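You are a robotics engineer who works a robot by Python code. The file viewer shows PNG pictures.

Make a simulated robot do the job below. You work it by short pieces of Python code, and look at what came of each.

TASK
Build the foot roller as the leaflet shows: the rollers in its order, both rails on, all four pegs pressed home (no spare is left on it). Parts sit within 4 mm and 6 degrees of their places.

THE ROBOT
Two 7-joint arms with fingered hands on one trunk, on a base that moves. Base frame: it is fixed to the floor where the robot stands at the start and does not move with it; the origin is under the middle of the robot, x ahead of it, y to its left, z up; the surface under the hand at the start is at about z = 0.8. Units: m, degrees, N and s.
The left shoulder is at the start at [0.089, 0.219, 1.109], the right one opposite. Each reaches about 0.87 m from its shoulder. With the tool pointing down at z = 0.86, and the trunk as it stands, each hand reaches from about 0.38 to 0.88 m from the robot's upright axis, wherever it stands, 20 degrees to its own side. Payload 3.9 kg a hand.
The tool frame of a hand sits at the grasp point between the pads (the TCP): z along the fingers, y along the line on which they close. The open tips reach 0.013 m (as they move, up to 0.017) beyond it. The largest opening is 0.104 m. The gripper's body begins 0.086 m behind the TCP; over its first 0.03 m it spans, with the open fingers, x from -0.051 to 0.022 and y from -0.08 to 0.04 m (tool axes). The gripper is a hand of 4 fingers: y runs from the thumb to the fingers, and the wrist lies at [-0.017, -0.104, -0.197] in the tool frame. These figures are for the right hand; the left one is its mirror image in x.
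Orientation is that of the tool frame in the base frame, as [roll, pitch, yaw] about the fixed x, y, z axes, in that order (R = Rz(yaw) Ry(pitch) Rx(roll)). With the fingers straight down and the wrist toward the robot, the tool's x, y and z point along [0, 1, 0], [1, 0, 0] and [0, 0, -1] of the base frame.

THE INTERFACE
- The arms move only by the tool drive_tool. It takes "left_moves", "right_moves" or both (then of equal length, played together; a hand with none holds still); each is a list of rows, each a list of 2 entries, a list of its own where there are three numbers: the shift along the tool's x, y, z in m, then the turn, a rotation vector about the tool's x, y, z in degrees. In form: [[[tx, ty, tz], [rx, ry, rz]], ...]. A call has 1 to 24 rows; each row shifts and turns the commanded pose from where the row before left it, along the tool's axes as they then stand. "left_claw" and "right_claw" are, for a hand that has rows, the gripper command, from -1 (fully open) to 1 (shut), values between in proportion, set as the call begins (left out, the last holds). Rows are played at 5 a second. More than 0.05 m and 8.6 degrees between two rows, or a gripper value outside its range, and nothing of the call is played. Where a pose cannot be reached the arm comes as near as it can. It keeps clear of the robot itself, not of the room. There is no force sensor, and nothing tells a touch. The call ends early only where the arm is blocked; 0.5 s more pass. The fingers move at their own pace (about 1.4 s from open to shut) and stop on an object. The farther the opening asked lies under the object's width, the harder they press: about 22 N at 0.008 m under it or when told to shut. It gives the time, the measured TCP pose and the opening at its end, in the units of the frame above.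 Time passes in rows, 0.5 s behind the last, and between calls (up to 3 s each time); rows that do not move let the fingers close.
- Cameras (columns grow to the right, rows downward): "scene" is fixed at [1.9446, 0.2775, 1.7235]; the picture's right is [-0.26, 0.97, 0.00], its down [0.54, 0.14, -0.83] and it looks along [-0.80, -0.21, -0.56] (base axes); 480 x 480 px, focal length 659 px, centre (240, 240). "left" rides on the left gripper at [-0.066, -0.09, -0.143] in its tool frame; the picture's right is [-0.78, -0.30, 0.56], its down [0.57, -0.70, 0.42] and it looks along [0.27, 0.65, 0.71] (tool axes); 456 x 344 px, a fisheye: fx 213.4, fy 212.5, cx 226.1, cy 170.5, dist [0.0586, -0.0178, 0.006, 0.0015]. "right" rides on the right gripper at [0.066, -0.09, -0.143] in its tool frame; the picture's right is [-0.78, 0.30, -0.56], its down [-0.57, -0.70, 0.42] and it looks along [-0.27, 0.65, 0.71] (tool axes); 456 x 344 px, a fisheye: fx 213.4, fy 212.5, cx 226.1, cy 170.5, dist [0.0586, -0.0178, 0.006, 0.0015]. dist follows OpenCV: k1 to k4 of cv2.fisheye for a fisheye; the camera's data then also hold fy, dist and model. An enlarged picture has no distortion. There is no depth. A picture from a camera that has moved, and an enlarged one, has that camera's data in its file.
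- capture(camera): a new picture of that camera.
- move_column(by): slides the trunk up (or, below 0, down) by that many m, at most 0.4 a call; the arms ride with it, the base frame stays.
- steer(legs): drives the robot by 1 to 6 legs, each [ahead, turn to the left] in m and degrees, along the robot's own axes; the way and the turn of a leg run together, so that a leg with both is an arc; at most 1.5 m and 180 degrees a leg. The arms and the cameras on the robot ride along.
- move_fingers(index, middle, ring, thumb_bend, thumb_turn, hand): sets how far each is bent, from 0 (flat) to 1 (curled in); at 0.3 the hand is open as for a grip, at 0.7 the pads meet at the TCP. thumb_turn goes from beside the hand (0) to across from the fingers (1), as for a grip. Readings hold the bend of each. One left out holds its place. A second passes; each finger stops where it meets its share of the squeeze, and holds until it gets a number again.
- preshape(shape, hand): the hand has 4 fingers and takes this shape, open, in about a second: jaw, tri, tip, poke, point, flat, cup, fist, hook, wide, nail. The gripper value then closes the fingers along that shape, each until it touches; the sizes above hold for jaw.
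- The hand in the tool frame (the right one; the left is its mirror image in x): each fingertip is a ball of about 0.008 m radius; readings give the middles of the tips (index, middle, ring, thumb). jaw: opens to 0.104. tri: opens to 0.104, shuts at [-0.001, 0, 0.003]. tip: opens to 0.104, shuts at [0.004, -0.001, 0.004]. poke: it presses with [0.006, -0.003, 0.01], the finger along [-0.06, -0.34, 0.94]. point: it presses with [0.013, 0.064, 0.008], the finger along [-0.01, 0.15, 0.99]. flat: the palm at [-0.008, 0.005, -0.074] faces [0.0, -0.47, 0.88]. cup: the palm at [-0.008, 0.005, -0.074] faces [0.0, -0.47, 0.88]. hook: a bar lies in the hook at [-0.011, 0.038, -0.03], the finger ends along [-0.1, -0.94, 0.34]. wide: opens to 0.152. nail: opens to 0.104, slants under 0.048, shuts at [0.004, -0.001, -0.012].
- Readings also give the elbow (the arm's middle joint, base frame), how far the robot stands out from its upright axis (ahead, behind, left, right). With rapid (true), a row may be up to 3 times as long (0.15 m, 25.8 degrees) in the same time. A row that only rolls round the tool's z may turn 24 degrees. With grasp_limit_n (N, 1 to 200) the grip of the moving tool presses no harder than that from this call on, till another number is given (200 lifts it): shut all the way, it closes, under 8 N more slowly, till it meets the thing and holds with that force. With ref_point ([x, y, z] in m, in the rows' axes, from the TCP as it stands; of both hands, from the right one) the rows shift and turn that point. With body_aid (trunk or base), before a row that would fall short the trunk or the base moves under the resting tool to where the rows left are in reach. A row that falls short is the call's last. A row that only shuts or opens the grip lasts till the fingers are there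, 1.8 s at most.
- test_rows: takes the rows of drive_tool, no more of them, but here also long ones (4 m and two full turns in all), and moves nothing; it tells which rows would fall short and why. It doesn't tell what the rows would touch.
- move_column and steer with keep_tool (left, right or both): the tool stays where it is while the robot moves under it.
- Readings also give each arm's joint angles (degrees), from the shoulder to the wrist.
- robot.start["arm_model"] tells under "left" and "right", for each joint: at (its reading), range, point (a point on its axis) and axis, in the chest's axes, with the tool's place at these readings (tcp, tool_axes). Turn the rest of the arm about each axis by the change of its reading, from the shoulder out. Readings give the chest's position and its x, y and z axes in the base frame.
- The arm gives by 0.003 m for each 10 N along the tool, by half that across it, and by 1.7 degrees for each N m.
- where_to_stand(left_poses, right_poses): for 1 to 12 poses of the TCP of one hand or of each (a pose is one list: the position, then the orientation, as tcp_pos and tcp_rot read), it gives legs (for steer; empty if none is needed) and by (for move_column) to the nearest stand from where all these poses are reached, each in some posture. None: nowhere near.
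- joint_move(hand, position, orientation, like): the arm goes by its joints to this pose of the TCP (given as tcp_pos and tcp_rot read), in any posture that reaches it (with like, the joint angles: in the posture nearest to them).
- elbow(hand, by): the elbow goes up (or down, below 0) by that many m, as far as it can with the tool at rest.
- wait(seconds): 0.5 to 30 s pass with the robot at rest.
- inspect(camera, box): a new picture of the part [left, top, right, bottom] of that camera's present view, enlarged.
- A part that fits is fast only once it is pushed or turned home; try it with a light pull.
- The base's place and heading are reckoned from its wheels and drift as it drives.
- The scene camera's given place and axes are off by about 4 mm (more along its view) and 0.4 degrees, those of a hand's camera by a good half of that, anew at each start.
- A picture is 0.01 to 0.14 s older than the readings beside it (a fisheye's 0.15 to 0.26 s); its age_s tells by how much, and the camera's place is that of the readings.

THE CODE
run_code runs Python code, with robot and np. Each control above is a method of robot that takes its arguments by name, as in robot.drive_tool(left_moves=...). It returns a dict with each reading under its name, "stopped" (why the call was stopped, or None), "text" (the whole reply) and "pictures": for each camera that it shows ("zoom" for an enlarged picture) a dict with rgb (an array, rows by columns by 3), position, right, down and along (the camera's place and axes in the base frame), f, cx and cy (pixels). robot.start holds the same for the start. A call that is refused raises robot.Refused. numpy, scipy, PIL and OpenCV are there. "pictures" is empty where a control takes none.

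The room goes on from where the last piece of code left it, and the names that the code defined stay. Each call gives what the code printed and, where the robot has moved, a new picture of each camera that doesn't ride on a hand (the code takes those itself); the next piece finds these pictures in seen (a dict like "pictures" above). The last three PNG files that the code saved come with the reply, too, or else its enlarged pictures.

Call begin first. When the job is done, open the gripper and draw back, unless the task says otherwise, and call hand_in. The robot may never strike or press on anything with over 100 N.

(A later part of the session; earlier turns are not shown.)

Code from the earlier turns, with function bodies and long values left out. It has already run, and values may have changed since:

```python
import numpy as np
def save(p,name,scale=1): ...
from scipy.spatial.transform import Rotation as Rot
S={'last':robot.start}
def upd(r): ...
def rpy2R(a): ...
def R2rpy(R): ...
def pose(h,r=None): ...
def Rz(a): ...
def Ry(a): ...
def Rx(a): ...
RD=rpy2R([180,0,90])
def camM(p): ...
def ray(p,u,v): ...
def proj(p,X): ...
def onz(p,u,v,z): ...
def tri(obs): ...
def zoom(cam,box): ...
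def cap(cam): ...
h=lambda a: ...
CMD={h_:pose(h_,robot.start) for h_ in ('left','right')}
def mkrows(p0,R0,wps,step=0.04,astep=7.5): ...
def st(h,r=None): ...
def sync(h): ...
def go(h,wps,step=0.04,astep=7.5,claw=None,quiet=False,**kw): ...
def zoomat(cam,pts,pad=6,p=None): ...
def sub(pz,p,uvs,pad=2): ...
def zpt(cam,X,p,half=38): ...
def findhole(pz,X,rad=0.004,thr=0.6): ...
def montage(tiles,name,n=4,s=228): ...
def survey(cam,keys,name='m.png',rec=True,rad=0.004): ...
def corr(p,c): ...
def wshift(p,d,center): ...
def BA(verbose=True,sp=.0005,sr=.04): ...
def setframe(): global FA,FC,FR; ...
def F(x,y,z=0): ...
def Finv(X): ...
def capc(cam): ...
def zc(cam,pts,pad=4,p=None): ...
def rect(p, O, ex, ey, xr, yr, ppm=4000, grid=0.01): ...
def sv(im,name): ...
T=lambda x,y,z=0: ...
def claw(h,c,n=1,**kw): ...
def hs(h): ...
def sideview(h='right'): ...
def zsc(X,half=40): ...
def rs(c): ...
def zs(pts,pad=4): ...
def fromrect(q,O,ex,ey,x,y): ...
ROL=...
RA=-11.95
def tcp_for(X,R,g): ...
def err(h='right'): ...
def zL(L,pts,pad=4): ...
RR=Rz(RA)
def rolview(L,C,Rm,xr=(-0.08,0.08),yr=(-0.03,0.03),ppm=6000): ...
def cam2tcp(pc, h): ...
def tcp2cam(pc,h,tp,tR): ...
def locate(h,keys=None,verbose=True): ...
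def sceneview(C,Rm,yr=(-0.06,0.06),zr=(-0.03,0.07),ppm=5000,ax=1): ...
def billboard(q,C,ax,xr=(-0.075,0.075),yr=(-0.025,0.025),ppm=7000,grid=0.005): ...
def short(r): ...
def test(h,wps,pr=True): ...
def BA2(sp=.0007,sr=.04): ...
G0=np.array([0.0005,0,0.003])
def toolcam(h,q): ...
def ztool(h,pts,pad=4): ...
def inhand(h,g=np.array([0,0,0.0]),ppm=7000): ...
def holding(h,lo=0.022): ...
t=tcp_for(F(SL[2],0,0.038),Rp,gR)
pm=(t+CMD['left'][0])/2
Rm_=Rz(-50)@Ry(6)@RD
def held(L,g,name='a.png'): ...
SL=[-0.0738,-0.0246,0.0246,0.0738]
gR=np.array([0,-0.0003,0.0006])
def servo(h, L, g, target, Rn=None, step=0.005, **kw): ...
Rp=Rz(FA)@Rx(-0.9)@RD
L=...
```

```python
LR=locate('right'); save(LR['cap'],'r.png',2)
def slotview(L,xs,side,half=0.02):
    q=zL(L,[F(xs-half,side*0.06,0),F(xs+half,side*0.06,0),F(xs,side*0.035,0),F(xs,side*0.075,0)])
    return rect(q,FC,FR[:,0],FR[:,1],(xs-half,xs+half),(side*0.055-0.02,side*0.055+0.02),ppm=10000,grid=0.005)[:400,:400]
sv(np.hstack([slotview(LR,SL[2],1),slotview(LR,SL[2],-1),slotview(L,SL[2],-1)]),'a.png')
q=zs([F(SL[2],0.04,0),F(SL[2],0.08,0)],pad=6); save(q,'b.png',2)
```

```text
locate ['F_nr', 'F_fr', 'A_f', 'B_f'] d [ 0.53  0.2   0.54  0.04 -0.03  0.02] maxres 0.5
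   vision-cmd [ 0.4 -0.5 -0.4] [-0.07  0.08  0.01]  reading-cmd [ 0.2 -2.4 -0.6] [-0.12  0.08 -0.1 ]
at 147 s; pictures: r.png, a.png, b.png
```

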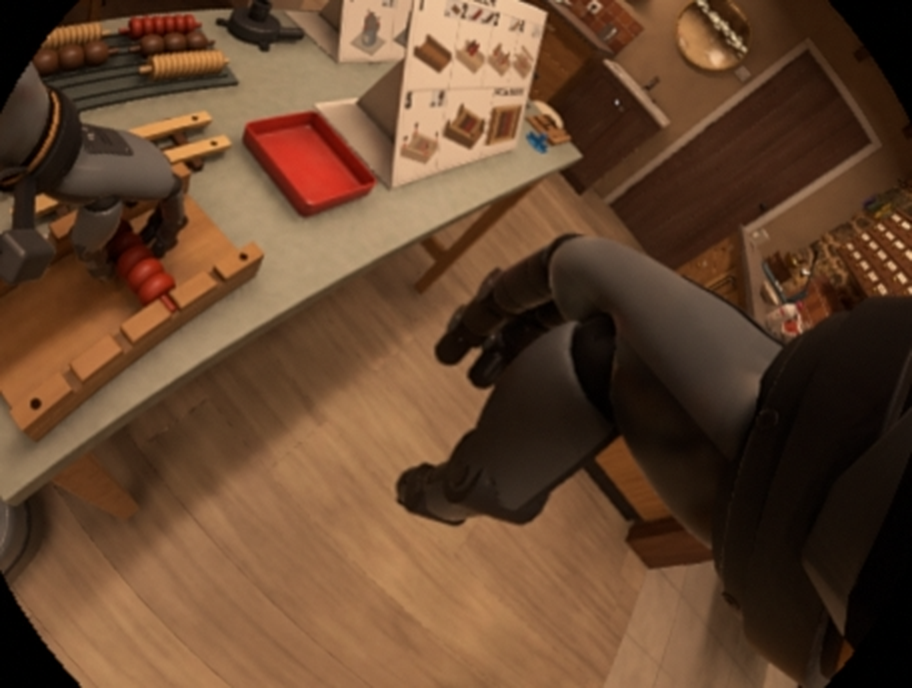

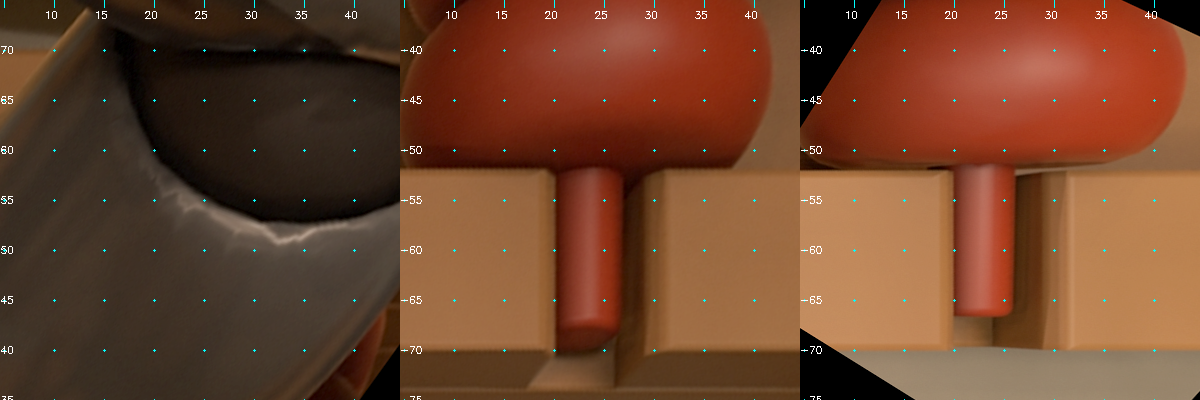

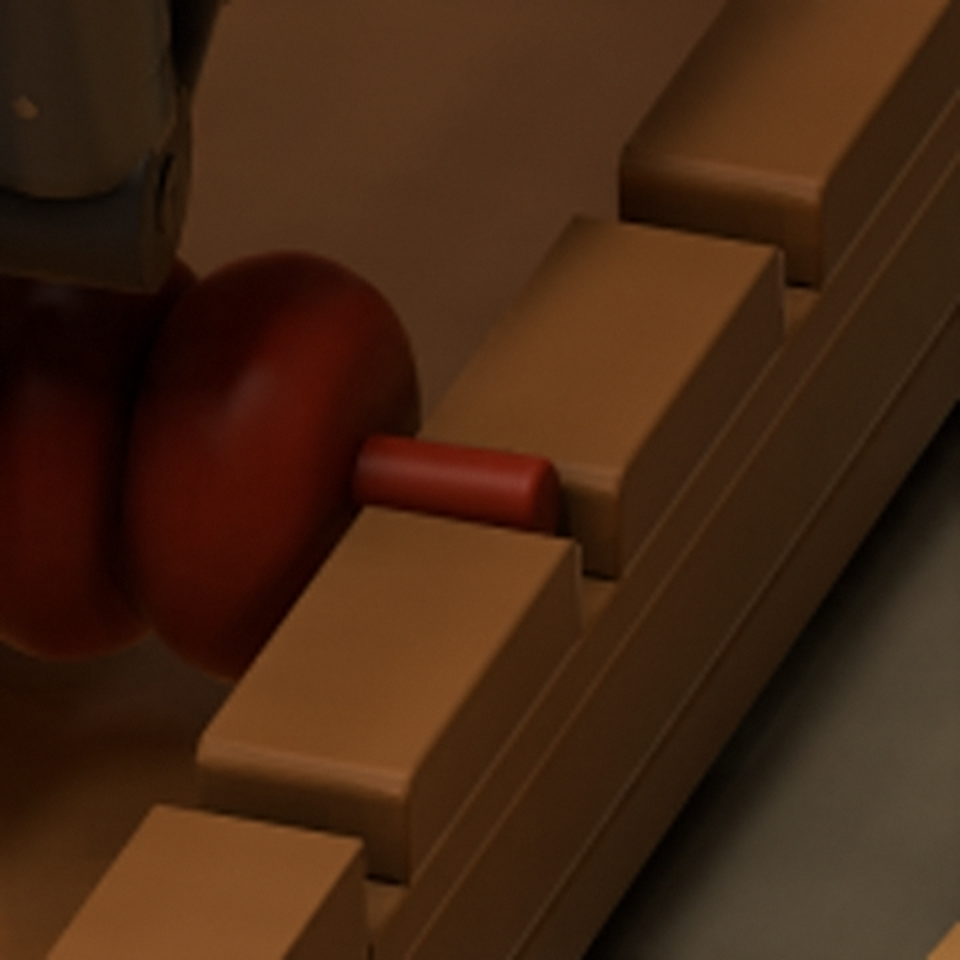

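```python
servo('left',L,gR,F(0.0252,-0.0003,-0.007),step=0.002); upd(robot.wait(seconds=0.5))
L=locate('left'); print(Finv(L['p']+L['R']@gR)*1000, S['last']['left_finger_gap'])
H=held(L,gR)
q=zs([F(SL[2],0.04,0),F(SL[2],0.08,0)],pad=6); save(q,'b.png',1)
```

```text
locate ['F_fr', 'A_n', 'B_n'] d [-1.28 -1.37  0.3  -0.06 -0.02  0.1 ] maxres 0.7
   vision-cmd [ 1.1 -1.2 -1.1] [-0.2   0.24  0.14]  reading-cmd [ 2.  -1.4 -0.5] [-0.29  0.31  0.07]
[24.5968 -0.2672 -5.5725] 0.0314
C in frame [24.5968 -0.2672 -5.5725] ax [-0.0025  0.9998 -0.0193] up1 [ 0.856  -0.0249  0.5164] up2 [-0.5397  0.0382  0.841 ]
at 148 s; pictures: scene, a.png, b.png
```

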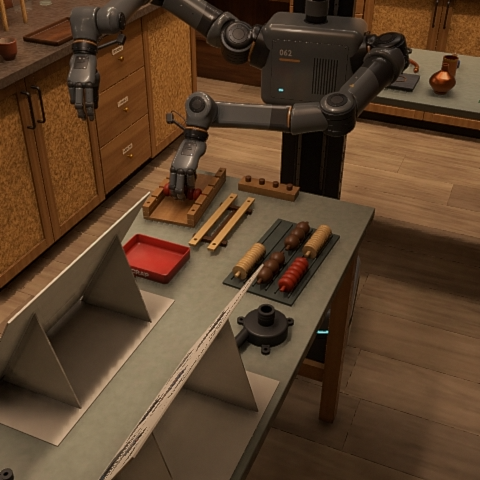

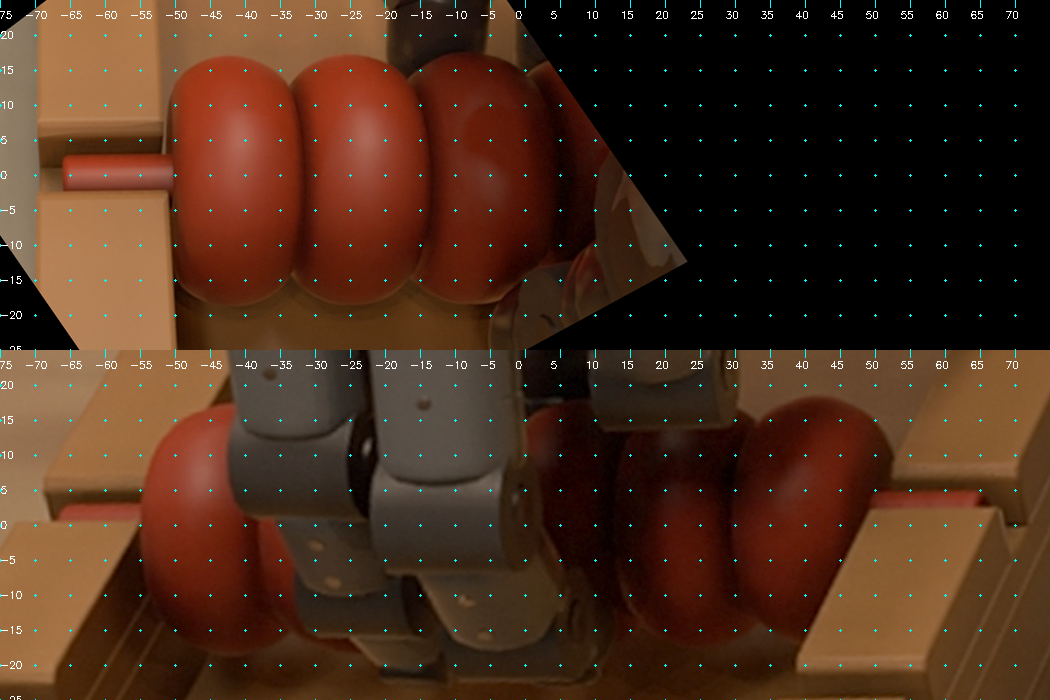

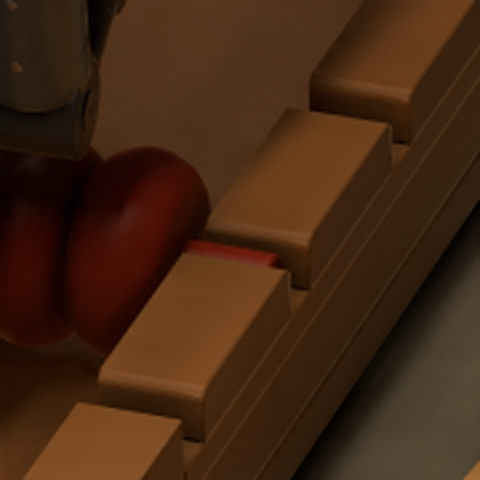

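```python
servo('left',L,gR,F(0.0246,0,-0.010),step=0.002); upd(robot.wait(seconds=0.5))
L=locate('left'); print(Finv(L['p']+L['R']@gR)*1000, S['last']['left_finger_gap'])
claw('left',0.12); 
go('left',(CMD['left'][0]+[0,0,0.025],None),step=0.005,quiet=True)
go('left',(CMD['left'][0]+[0,0,0.06],None),step=0.02,quiet=True); upd(robot.wait(seconds=0.5))
L=locate('left')
def frameview(name='b.png'):
    q=zs([F(x,y,z) for x in (-0.13,0.13) for y in (-0.07,0.07) for z in (-0.04,0.03)],pad=2); save(q,name,2)
frameview()
LR=locate('right')
sv(np.hstack([slotview(LR,SL[2],1),slotview(LR,SL[2],-1),slotview(L,SL[2],-1)]),'a.png')
```

```text
locate ['F_fr', 'A_n', 'B_n'] d [-0.71 -0.81  0.04 -0.05 -0.01  0.04] maxres 0.8
   vision-cmd [ 1.3 -2.  -0.1] [-0.13  0.24  0.27]  reading-cmd [ 0.4 -2.9  1. ] [0.01 0.2  0.17]
[24.8285 -0.7567 -8.9488] 0.0317
gap 0.0454 tri bend [0.52, 0.52, 0.96, 0.52, 1.0] tips [[-0.0099, 0.031, 0.0043], [0.0113, 0.0314, 0.004], [0.0296, -0.0075, -0.0552], [-0.0003, -0.0312, 0.0031]] 
locate ['F_nr', 'F_fr', 'A_n', 'B_n'] d [ 0.69 -1.25  0.85 -0.08 -0.03  0.01] maxres 1.3
   vision-cmd [ 1.2 -1.3 -1.3] [-0.15  0.36  0.28]  reading-cmd [ 1.1 -1.8  0.4] [-0.19  0.31  0.17]
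locate ['F_nr', 'F_fr', 'A_n', 'A_f', 'B_n'] d [ 0.61  0.12  0.47  0.01 -0.03  0.03] maxres 0.6
   vision-cmd [ 0.2 -0.5 -0.3] [-0.1   0.07  0.01]  reading-cmd [-0.1 -2.4 -0.4] [-0.12  0.08 -0.1 ]
at 154 s; pictures: scene, b.png, a.png
```

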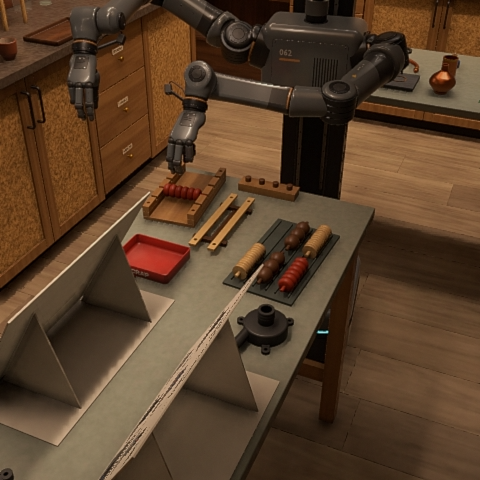

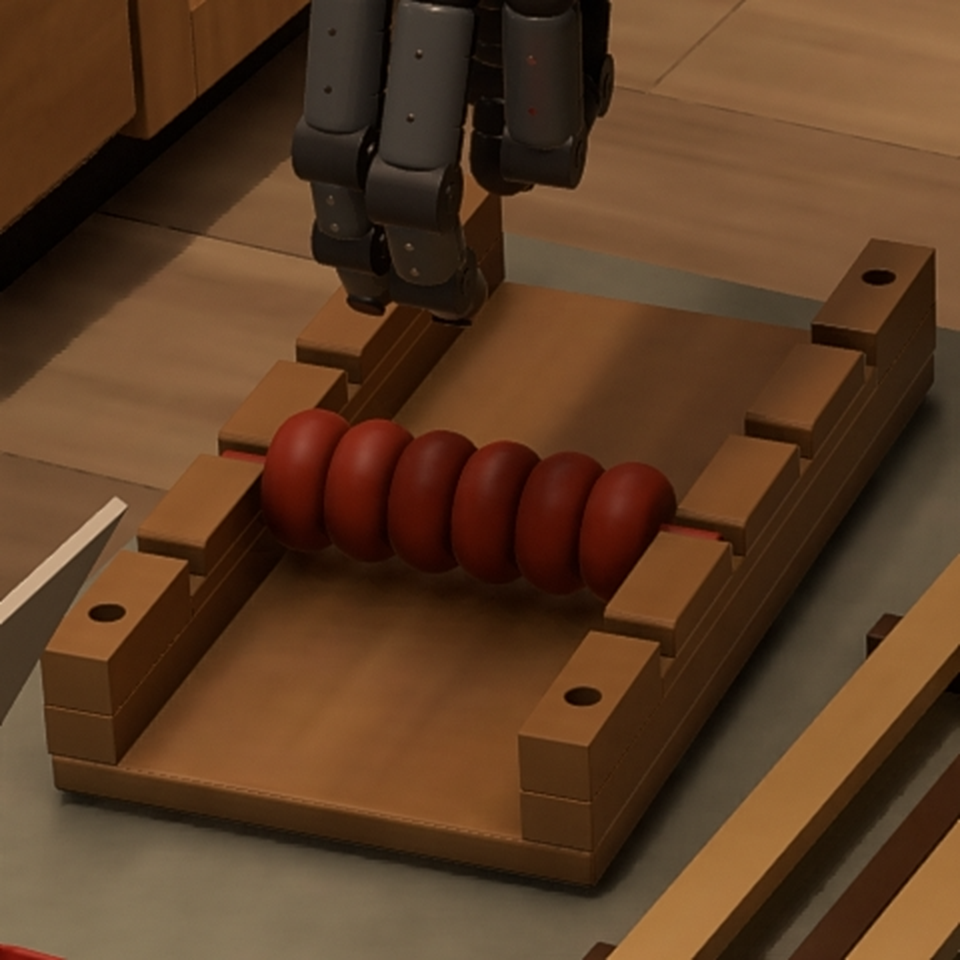

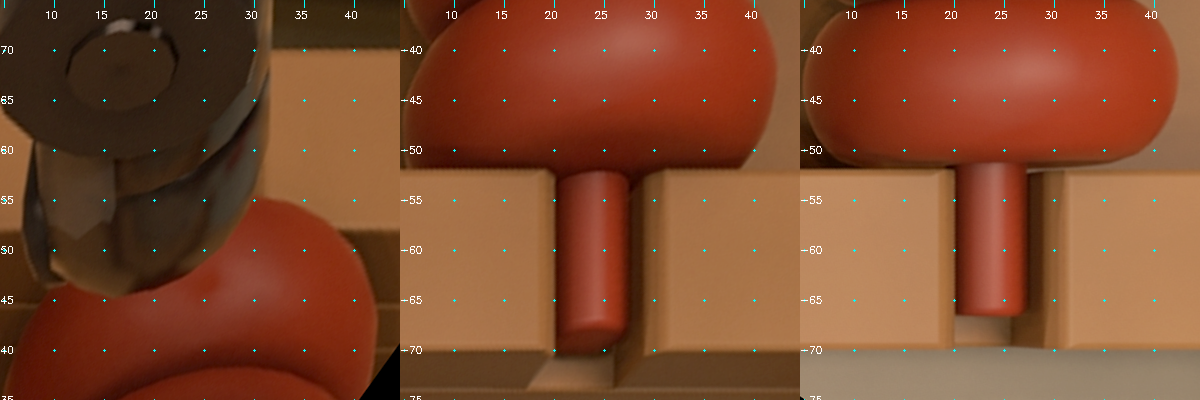

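```python
ZS=-0.005
ROL['dark']=np.array([0.6152,0.0220,0.8273])+RR@np.array([-0.0002,0.0543,0]); AD=RA+1.1; RRd=Rz(AD)
Rl=Rz(AD-90)@Ry(14)@RD
t=tcp_for(ROL['dark']+[0,0,-0.0025],Rl,G0)
go('left',[([0.57,-0.1,0.94],Rz(-50)@RD),(t+[0,0,0.08],Rl),(t+[0,0,0.045],Rl)],step=0.03,claw=0.24); upd(robot.wait(seconds=0.5)); hs('left')
L=locate('left'); print('to target',(t-L['p'])*1000)
sv(rolview(L,ROL['dark'],RRd,yr=(-0.04,0.08)),'a.png')
sv(sceneview(ROL['dark']+RRd[:,0]*0.0658,RRd,yr=(-0.07,0.08),zr=(-0.02,0.03),ppm=7000),'b.png')
```

```text
left t 157.4 pos [0.6263, 0.0756, 0.8705] rot [-166.1, 0.3, -10.8] gap 0.0382 | J [71.7, 38.4, -55.7, 75.5, 96.0, -84.5, -52.8] elb [0.3607, 0.3194, 1.0632] stop: None
   err mm [ 0.6801  1.054  -2.2109] deg [-0.0419  0.3134  0.0503]
gap 0.0382 tri bend [0.54, 0.55, 0.95, 0.55, 1.0] tips [[-0.0089, 0.0278, 0.0042], [0.0097, 0.0271, 0.0036], [0.029, -0.0068, -0.0544], [0.0002, -0.0281, 0.0031]] 
locate ['F_fl', 'F_fr', 'A_n', 'B_n'] d [ 0.19 -0.21  0.07  0.    0.02  0.03] maxres 1.5
   vision-cmd [ 0.8  1.4 -1.9] [0.02 0.27 0.07]  reading-cmd [ 0.7  1.  -1.8] [-0.18  0.14  0.15]
to target [ -0.8421  -1.4084 -43.0899]
at 158 s; pictures: scene, a.png, b.png
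```

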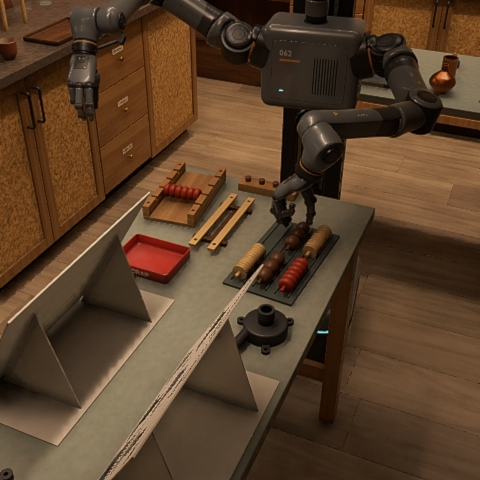

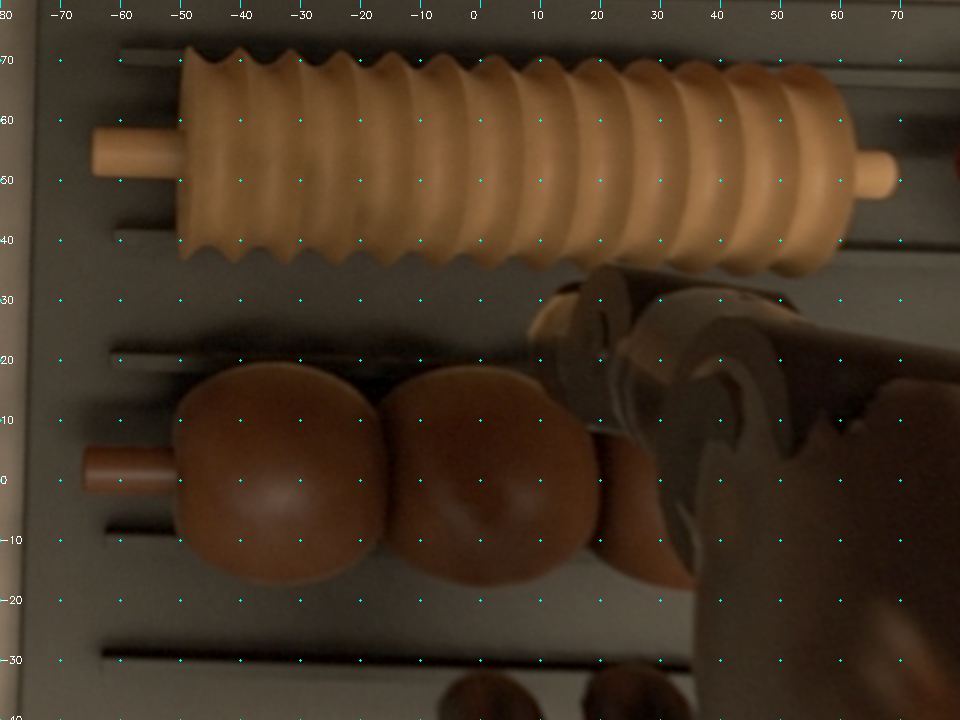

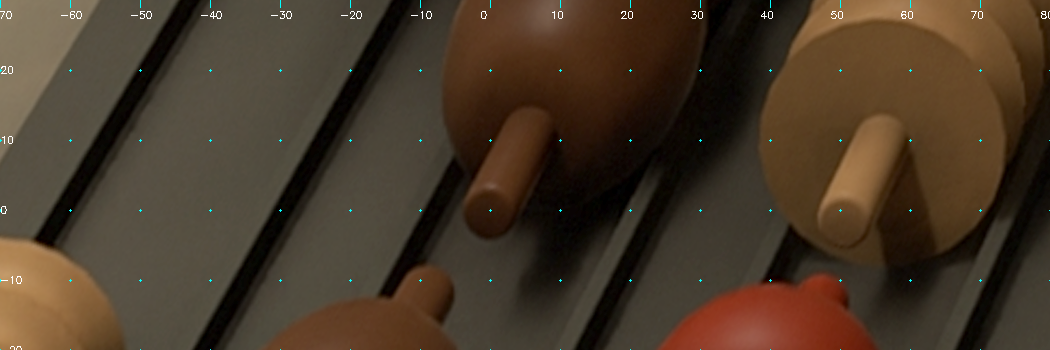

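```python
ROL['l1']=ROL['dark']+RRd@np.array([0.0017,0.0527,0]); AL1=AD-1.7
ROL['dark']=ROL['dark']+RRd@np.array([0,0.0008,0]); AD-=0.85; RRd=Rz(AD)
def pick(h,C,Rg,Rm,depth=0.0027,lat=-0.0005,force=7,g=None):
    global L
    g=G0 if g is None else g
    t=tcp_for(C+Rm@np.array([0,lat,-depth]),Rg,g)
    go(h,(t-L['e']+[0,0,0.018],Rg),step=0.01,quiet=True); upd(robot.wait(seconds=0.5))
    L=locate(h); print('to target',(t-L['p'])*1000)
    go(h,(t-L['e'],Rg),step=0.004,quiet=True); upd(robot.wait(seconds=0.5)); hs(h)
    L=locate(h); print('to target',(t-L['p'])*1000)
    a=sceneview(C,Rm,yr=(-0.06,0.06),zr=(-0.06,0.04),ppm=4000)
    claw(h,1.0,grasp_limit_n=force); upd(robot.wait(seconds=0.7)); hs(h)
    b=sceneview(C,Rm,yr=(-0.06,0.06),zr=(-0.06,0.04),ppm=4000); ims=[inhand(h,ppm=5000)]
    go(h,(CMD[h][0]+[0,0,0.010],None),step=0.0025,quiet=True); hs(h); ims.append(inhand(h,ppm=5000))
    upd(robot.wait(seconds=2)); hs(h); ims.append(inhand(h,ppm=5000))
    c=sceneview(C,Rm,yr=(-0.06,0.06),zr=(-0.06,0.04),ppm=4000)
    sv(np.hstack([a,b,c]),'b.png'); sv(np.hstack(ims),'a.png')
Rl=Rz(AD-90)@Ry(14)@RD
pick('left',ROL['dark'],Rl,RRd)
```

```text
locate ['F_fl', 'F_fr', 'A_n', 'B_n'] d [ 0.22 -0.62  0.92  0.02  0.03  0.05] maxres 1.1
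   vision-cmd [ 1.4  0.3 -1.6] [-0.03  0.23 -0.05]  reading-cmd [ 0.4 -0.1 -1. ] [-0.16  0.24  0.  ]
to target [ -0.5202   1.1354 -18.3534]
gap 0.0393 tri bend [0.54, 0.55, 0.95, 0.55, 1.0] tips [[-0.0089, 0.0278, 0.0042], [0.0115, 0.0269, 0.0027], [0.029, -0.0068, -0.0544], [0.0002, -0.0281, 0.0031]] 
locate ['F_fl', 'A_n', 'A_f', 'B_n'] d [-0.    0.54  0.92 -0.02 -0.01 -0.  ] maxres 0.3
   vision-cmd [ 2.2 -0.3 -1.4] [-0.02  0.25  0.01]  reading-cmd [ 3.  -0.5 -1. ] [-0.16  0.24  0.  ]
to target [-0.8818  0.5393 -0.1549]
gap 0.0324 tri bend [0.58, 0.58, 0.96, 0.57, 1.0] tips [[-0.0093, 0.0227, 0.0036], [0.0107, 0.0236, 0.0041], [0.0291, -0.0062, -0.0548], [-0.0002, -0.0249, 0.0025]] 
gap 0.0322 tri bend [0.58, 0.58, 1.0, 0.57, 1.0] tips [[-0.0093, 0.0227, 0.0036], [0.0107, 0.0236, 0.0041], [0.0299, -0.007, -0.0613], [-0.0002, -0.0249, 0.0025]] 
gap 0.0322 tri bend [0.58, 0.58, 1.0, 0.57, 1.0] tips [[-0.0093, 0.0227, 0.0036], [0.0107, 0.0236, 0.0041], [0.0292, -0.0051, -0.0633], [-0.0002, -0.0249, 0.0025]] 
gap 0.0322 tri bend [0.58, 0.58, 1.0, 0.57, 1.0] tips [[-0.0093, 0.0227, 0.0036], [0.0107, 0.0236, 0.0041], [0.0292, -0.0051, -0.0633], [-0.0002, -0.0249, 0.0025]]
at 166 s; pictures: scene, b.png, a.png
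```

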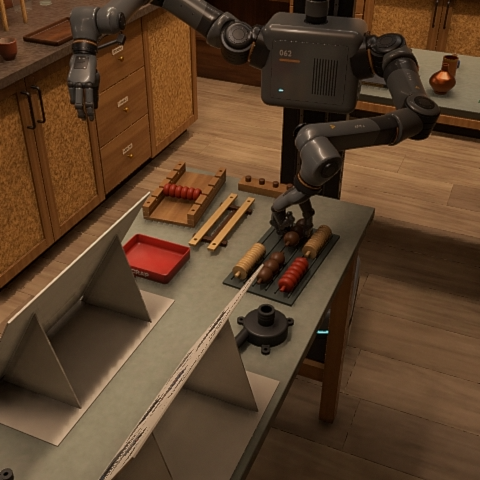

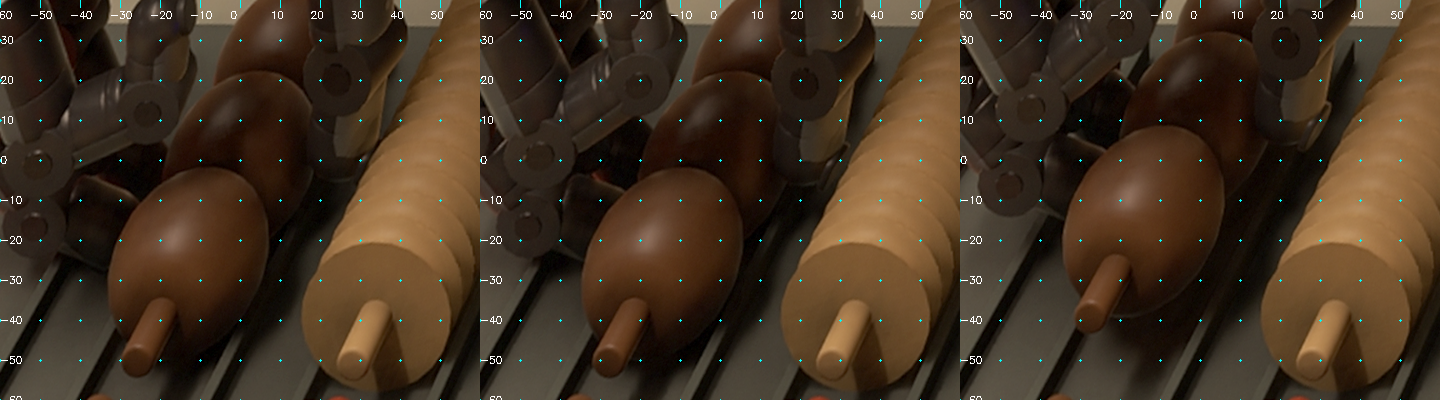

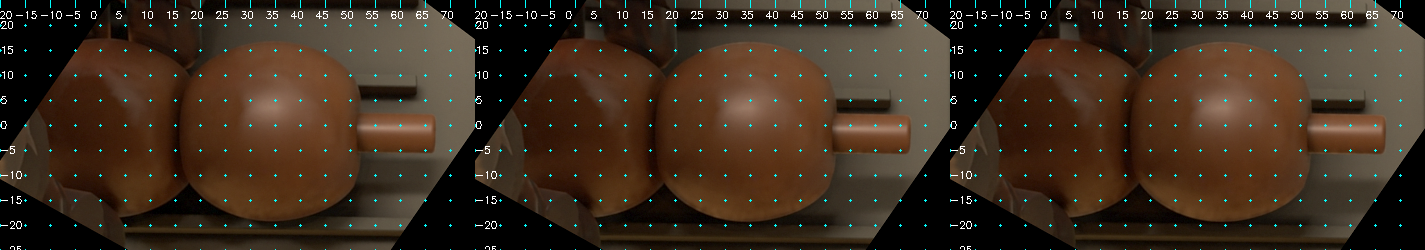

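```python
def carry(h,xs,Rp,g,zc_=0.045):
    go(h,([CMD[h][0][0],CMD[h][0][1],FC[2]+zc_+0.005],None),step=0.008,quiet=True); hs(h); holding(h)
    t=tcp_for(F(xs,0,zc_),Rp,g); p0_,R0_=CMD[h]
    Rm_=R0_@Rot.from_rotvec(Rot.from_matrix(R0_.T@Rp).as_rotvec()/2).as_matrix()
    go(h,((t+p0_)/2,Rm_),step=0.015,astep=4,quiet=True); hs(h); holding(h)
    go(h,(t,Rp),step=0.015,astep=4); hs(h); holding(h)
gR=np.array([-0.001,-0.0003,0.0003]); Rp=Rz(FA)@Ry(-25)@RD
if test('left',[(CMD['left'][0]+[0,0,0.06],None),(F(SL[1],0,0.045),Rp),(F(SL[1],0,-0.005),Rp)]):
    carry('left',SL[1],Rp,gR)
    upd(robot.wait(seconds=0.5)); L=locate('left')
    servo('left',L,gR,F(SL[1],0,0.025)); upd(robot.wait(seconds=0.5)); L=locate('left'); H=held(L,gR); frameview()
```

```text
every row is in reach
gap 0.0322 tri bend [0.58, 0.58, 1.0, 0.57, 1.0] tips [[-0.0093, 0.0227, 0.0036], [0.0107, 0.0236, 0.0041], [0.0292, -0.0051, -0.0633], [-0.0002, -0.0249, 0.0025]] 
gap 0.0323 tri bend [0.58, 0.59, 1.0, 0.57, 1.0] tips [[-0.0093, 0.0227, 0.0036], [0.0118, 0.023, 0.0033], [0.0306, -0.0041, -0.0636], [-0.0002, -0.0249, 0.0025]] 
left t 174.3 pos [0.478, -0.2505, 0.8897] rot [155.2, 0.0, 87.3] gap 0.0323 | J [68.1, -4.4, -79.8, 88.5, 2.5, -100.4, 95.4] elb [0.3298, 0.1224, 0.9815] stop: None
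   err mm [ 2.6558 -2.0087  0.0283] deg [ 0.009   0.1998 -0.2227]
gap 0.0323 tri bend [0.58, 0.59, 1.0, 0.57, 1.0] tips [[-0.0093, 0.0227, 0.0036], [0.0118, 0.023, 0.0033], [0.0306, -0.0041, -0.0636], [-0.0002, -0.0249, 0.0025]] 
locate ['F_nr', 'F_fr', 'A_n', 'B_n'] d [ 0.33 -0.51 -0.55 -0.    0.03  0.04] maxres 0.4
   vision-cmd [ 3.  -2.1 -1.9] [-0.08  0.18 -0.15]  reading-cmd [ 2.9 -1.7  0.1] [ 0.11  0.2  -0.22]
locate ['F_nr', 'F_fr', 'A_n', 'B_n'] d [ 0.33 -0.35  0.45 -0.02  0.04  0.09] maxres 0.7
   vision-cmd [ 3.3 -1.3 -1.2] [-0.04  0.19 -0.15]  reading-cmd [ 2.8 -0.3  1.7] [ 0.11  0.2  -0.22]
C in frame [-24.3704   0.8882  25.6876] ax [ 0.0027  1.     -0.0008] up1 [ 0.5559 -0.0248  0.8309] up2 [-0.5097  0.0242  0.86  ]
at 176 s; pictures: scene, a.png, b.png
```

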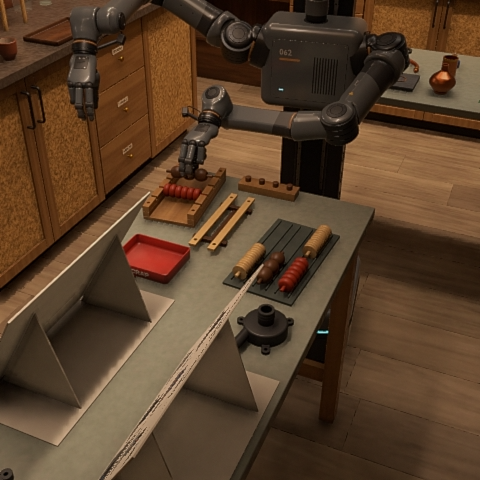

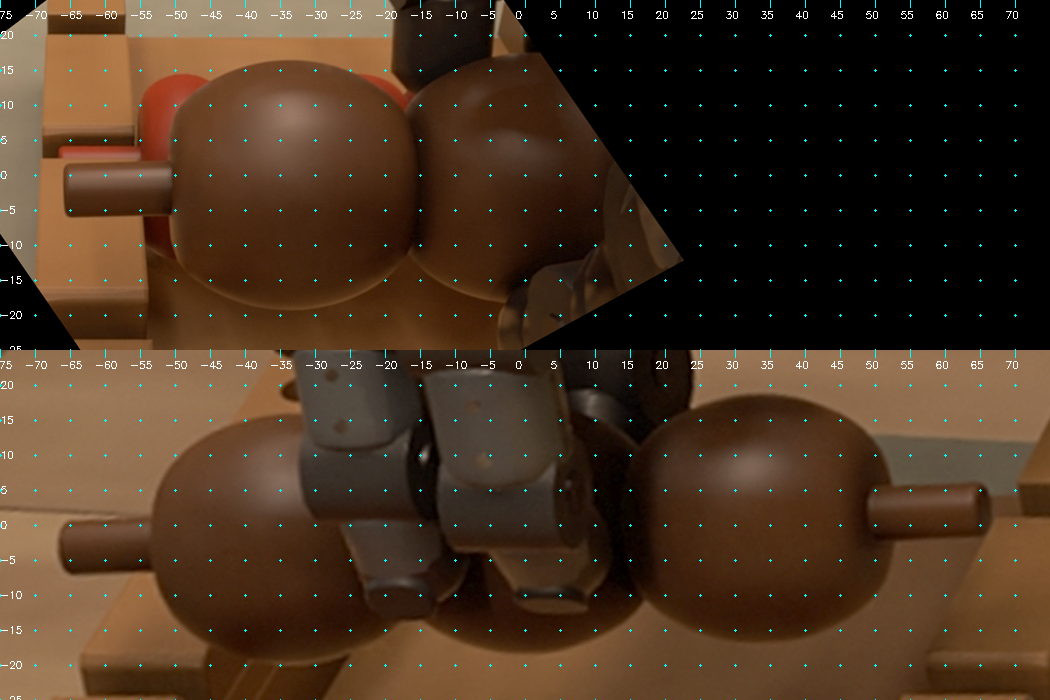

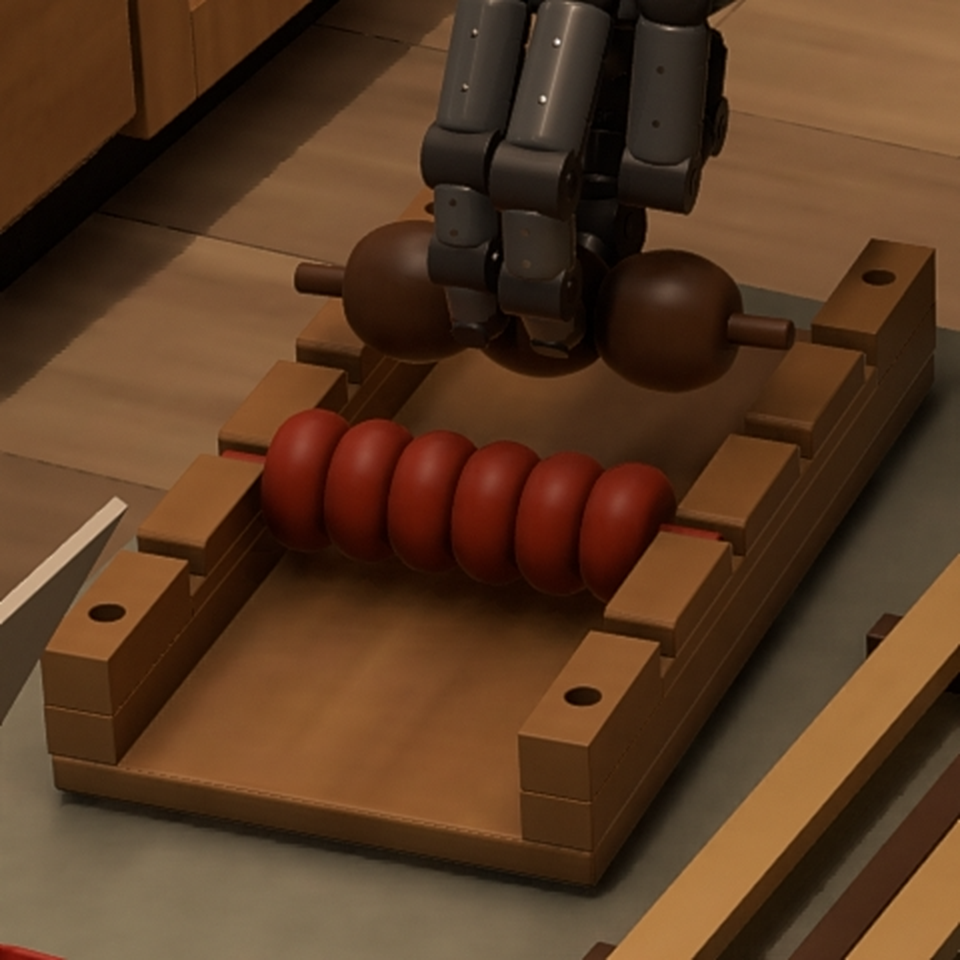

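```python
def solve_held(H,L,c1,s1,c2,s2,axial=0):
    A=np.array([H['u1'],H['u2'],H['ax']])
    C=H['C']+np.linalg.solve(A,np.array([c1,c2,axial])/1000); a=np.linalg.solve(A,[s1,s2,1.]); a/=np.linalg.norm(a)
    print('centre in frame',Finv(C)*1000,'axis',a@FR)
    return L['R'].T@(C-L['p']), L['R'].T@a
def level(h,L,aT,to=None):
    to=FR[:,1] if to is None else to
    a=L['R']@aT; w=np.cross(a,to); return Rot.from_rotvec(w).as_matrix()@CMD[h][1]
def held(L,g,aT=None,name='a.png'):
    sx=1 if L['h']=='right' else -1
    C=L['p']+L['R']@g; ax=L['R'][:,0]; 
    q=zL(L,[C+sx*ax*0.075,C-sx*ax*0.01,C+sx*ax*0.04+L['R']@[0,0.025,-0.015],C+sx*ax*0.04-L['R']@[0,0.025,-0.015]])
    if aT is not None: ax=L['R']@aT
    if ax[1]<0: ax=-ax
    a,u1=billboard(q,C,ax)
    q2=zs([C+ax*0.075,C-ax*0.075]); b,u2=billboard(q2,C,ax)
    sv(np.vstack([a,b]),name); print('C in frame',Finv(C)*1000,'ax',ax@FR,'up1',u1,'up2',u2); return dict(C=C,ax=ax,q=q,q2=q2,u1=u1,u2=u2)
gR,aT=solve_held(H,L,-0.25,0.029,-0.55,0.042); print(gR,aT)
servo('left',L,gR,F(SL[1],0,0.019),level('left',L,aT),astep=1); upd(robot.wait(seconds=0.5)); L=locate('left'); H=held(L,gR,aT)
```

```text
centre in frame [-24.1023   0.8871  25.2071] axis [-0.0083  0.9991  0.0414]
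[-0.001  -0.0003  0.0008] [ 0.999   0.0077 -0.043 ]
locate ['F_nl', 'F_nr', 'F_fr', 'A_n', 'B_n'] d [ 1.52 -0.85  0.68 -0.07  0.01 -0.05] maxres 0.7
   vision-cmd [ 3.  -1.3 -1.6] [-0.11  0.01  0.29]  reading-cmd [ 2.7 -0.6 -1.1] [ 0.07 -0.09  0.26]
C in frame [-24.8812   0.0056  18.526 ] ax [-0.0079  1.     -0.001 ] up1 [ 0.5633 -0.0191  0.8261] up2 [-0.5114  0.019   0.8592]
at 178 s; pictures: scene, a.png
```

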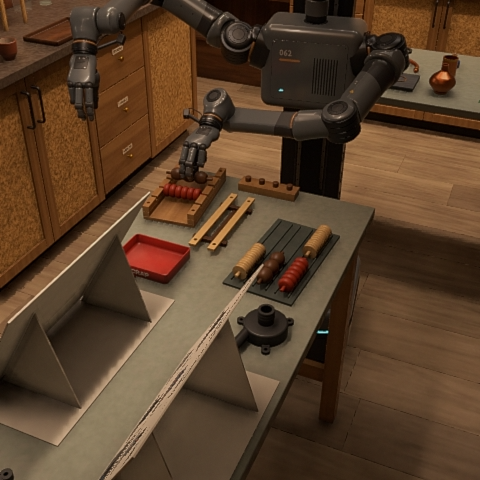

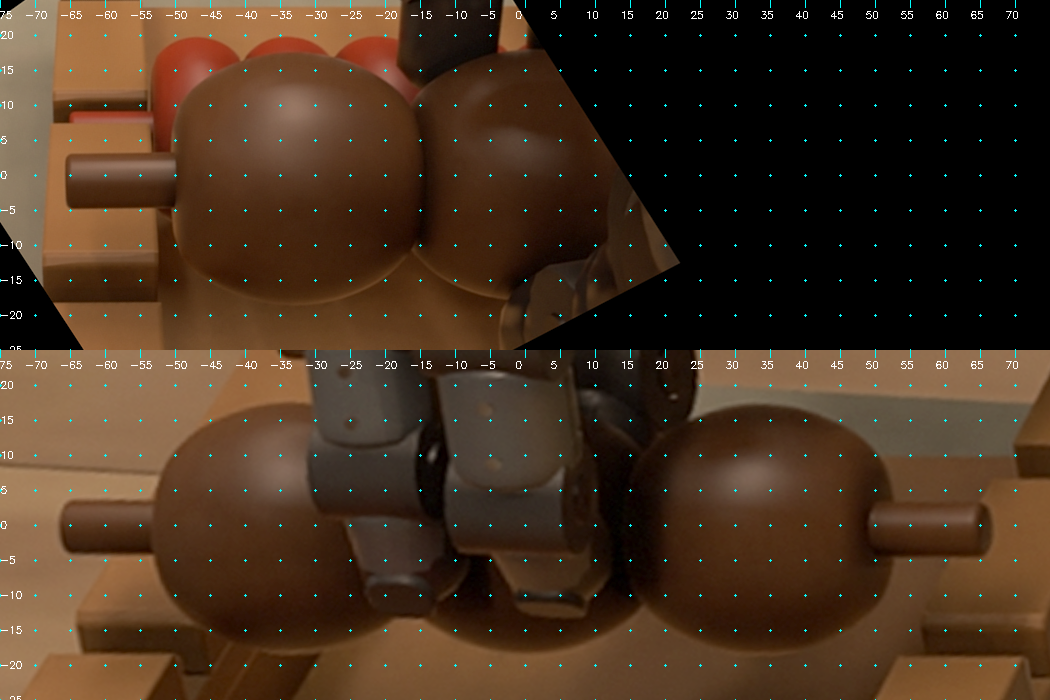

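```python
gR,aT=solve_held(H,L,0.0,0.014,-0.45,-0.003,0.1)
def descend(h,xs,zs_,y=0):
    global L
    for z in zs_:
        servo(h,L,gR,F(xs,y,z),level(h,L,aT),step=0.0025); upd(robot.wait(seconds=0.5))
        L=locate(h,verbose=False); print(L['n'],np.round(Finv(L['p']+L['R']@gR)*1000,1),(L['R']@aT)@FR, S['last'][h+'_finger_gap'])
descend('left',SL[1],(0.0165,0.011,0.005,-0.001))
H=held(L,gR,aT)
```

```text
centre in frame [-24.4721   0.1085  18.2463] axis [0.0081 1.     0.005 ]
5 [-25.1  -0.4  16.8] [0.0079 1.     0.0051] 0.0326
5 [-25.1   0.1  12. ] [-0.001   1.     -0.0057] 0.0316
5 [-23.   -0.1   4.3] [-0.0003  1.     -0.005 ] 0.0316
5 [-24.8   0.   -0.9] [-0.0005  1.      0.0064] 0.0319
C in frame [-24.7664   0.0465  -0.9442] ax [-0.0005  1.      0.0064] up1 [ 0.5673 -0.0295  0.823 ] up2 [-0.5192  0.0167  0.8545]
at 183 s; pictures: scene, a.png
```

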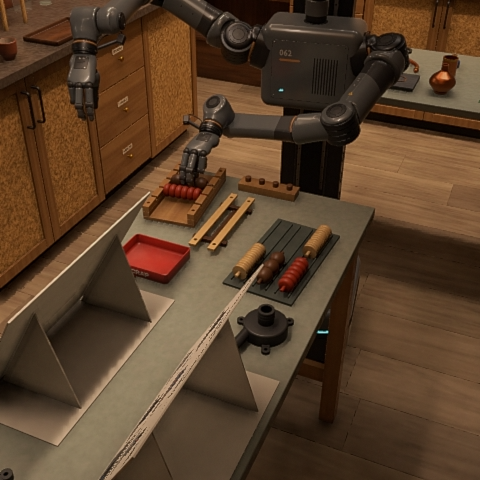

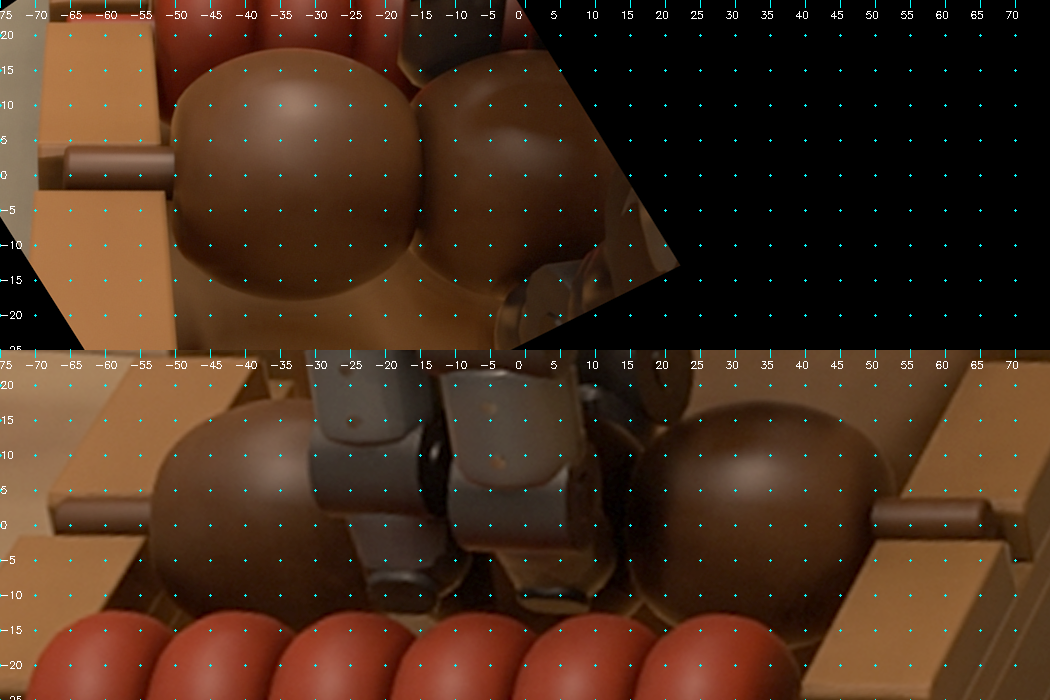

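```python
descend('left',SL[1],(-0.0035,))
def release(h,c=0.25):
    claw(h,c); z=CMD[h][1][:,2]
    go(h,(CMD[h][0]-z*0.010,None),step=0.0025,quiet=True); hs(h)
    go(h,(CMD[h][0]-z*0.02,None),step=0.005,quiet=True,claw=0.18)
    go(h,(CMD[h][0]+[0,0,0.05],None),step=0.02,quiet=True); upd(robot.wait(seconds=0.5))
release('left'); L=locate('left'); frameview()
sv(np.hstack([slotview(L,SL[1],-1),slotview(L,SL[2],-1)]),'a.png')
```

```text
5 [-25.4   0.7  -4.2] [-0.0001  1.      0.0056] 0.032
gap 0.0373 tri bend [0.55, 0.56, 0.98, 0.56, 1.0] tips [[-0.0087, 0.0268, 0.0039], [0.0111, 0.0267, 0.0042], [0.03, -0.006, -0.0586], [0.0014, -0.0277, 0.0028]] 
gap 0.0376 tri bend [0.55, 0.56, 0.95, 0.56, 1.0] tips [[-0.0087, 0.0268, 0.0039], [0.0111, 0.0267, 0.0042], [0.0299, -0.0074, -0.055], [0.0002, -0.0279, 0.0028]] 
locate ['F_nl', 'F_nr', 'F_fl', 'A_n', 'B_n'] d [ 1.34 -1.25  1.86 -0.05  0.    0.08] maxres 0.8
   vision-cmd [ 1.8 -1.  -1.3] [ 0.36  0.04 -0.05]  reading-cmd [ 0.9 -1.3 -0.3] [ 0.3   0.   -0.06]
at 189 s; pictures: scene, b.png, a.png
```

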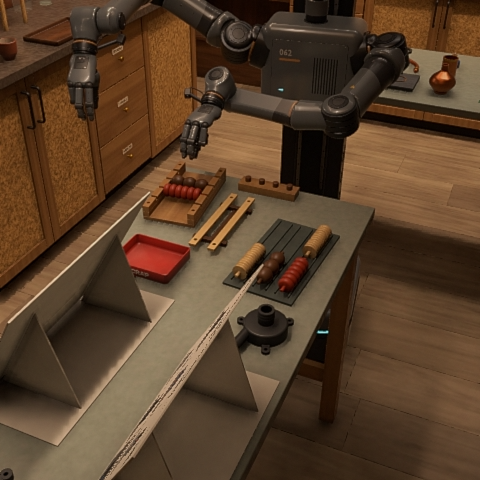

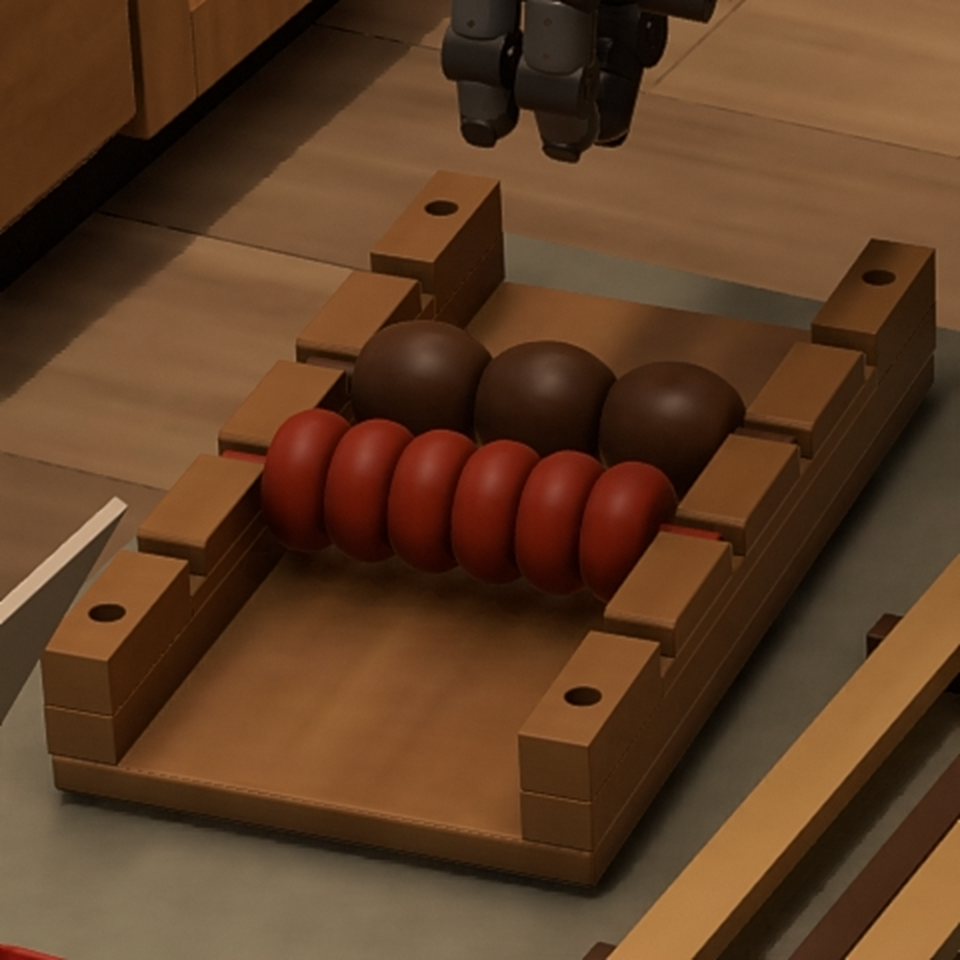

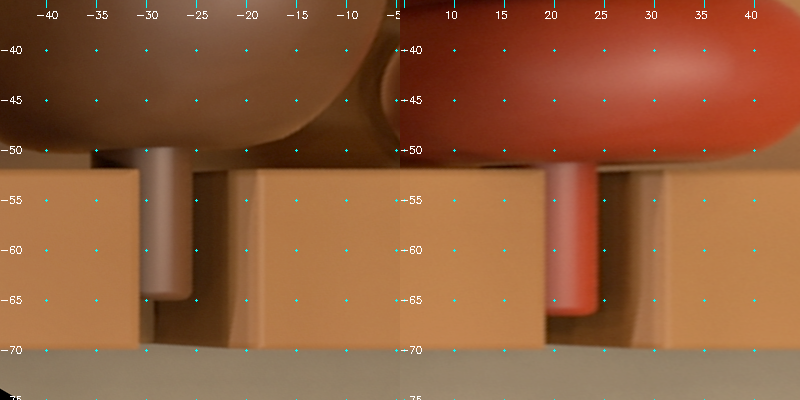

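```python
SL=[-0.0748,-0.025,0.025,0.0748]
RR1=Rz(AL1); Rl=Rz(AL1-90)@Ry(5)@RD
t=tcp_for(ROL['l1']+[0,0,-0.003],Rl,G0)
go('left',[([0.55,-0.08,0.95],Rz(-50)@RD),(t+[0,0,0.09],Rl),(t+[0,0,0.045],Rl)],step=0.03,claw=0.18); upd(robot.wait(seconds=0.5)); hs('left')
L=locate('left'); print('to target',(t-L['p'])*1000)
sv(rolview(L,ROL['l1'],RR1,yr=(-0.04,0.04)),'a.png')
sv(sceneview(ROL['l1']+RR1[:,0]*0.0658,RR1,yr=(-0.04,0.04),zr=(-0.02,0.03),ppm=7000),'b.png')
```

```text
left t 193.3 pos [0.64, 0.1266, 0.8686] rot [-175.2, 0.2, -12.3] gap 0.0407 | J [68.9, 42.8, -51.5, 69.2, 104.6, -85.5, -65.6] elb [0.3505, 0.3427, 1.0604] stop: None
   err mm [ 2.7075  0.144  -3.6886] deg [-0.1523  0.2383  0.2503]
gap 0.0407 tri bend [0.54, 0.54, 0.95, 0.55, 1.0] tips [[-0.0086, 0.0285, 0.0034], [0.0113, 0.0291, 0.0036], [0.0299, -0.0074, -0.055], [-0.0002, -0.0303, 0.0034]] 
locate ['F_nl', 'F_nr', 'F_fl', 'F_fr', 'A_n', 'B_n'] d [-0.91  0.21  0.5  -0.    0.11  0.05] maxres 0.9
   vision-cmd [ 2.4  1.5 -3.4] [-0.16  0.2   0.22]  reading-cmd [ 2.8  0.  -4. ] [-0.15  0.24  0.25]
to target [ -2.383   -1.4538 -41.6426]
at 194 s; pictures: scene, a.png, b.png
```

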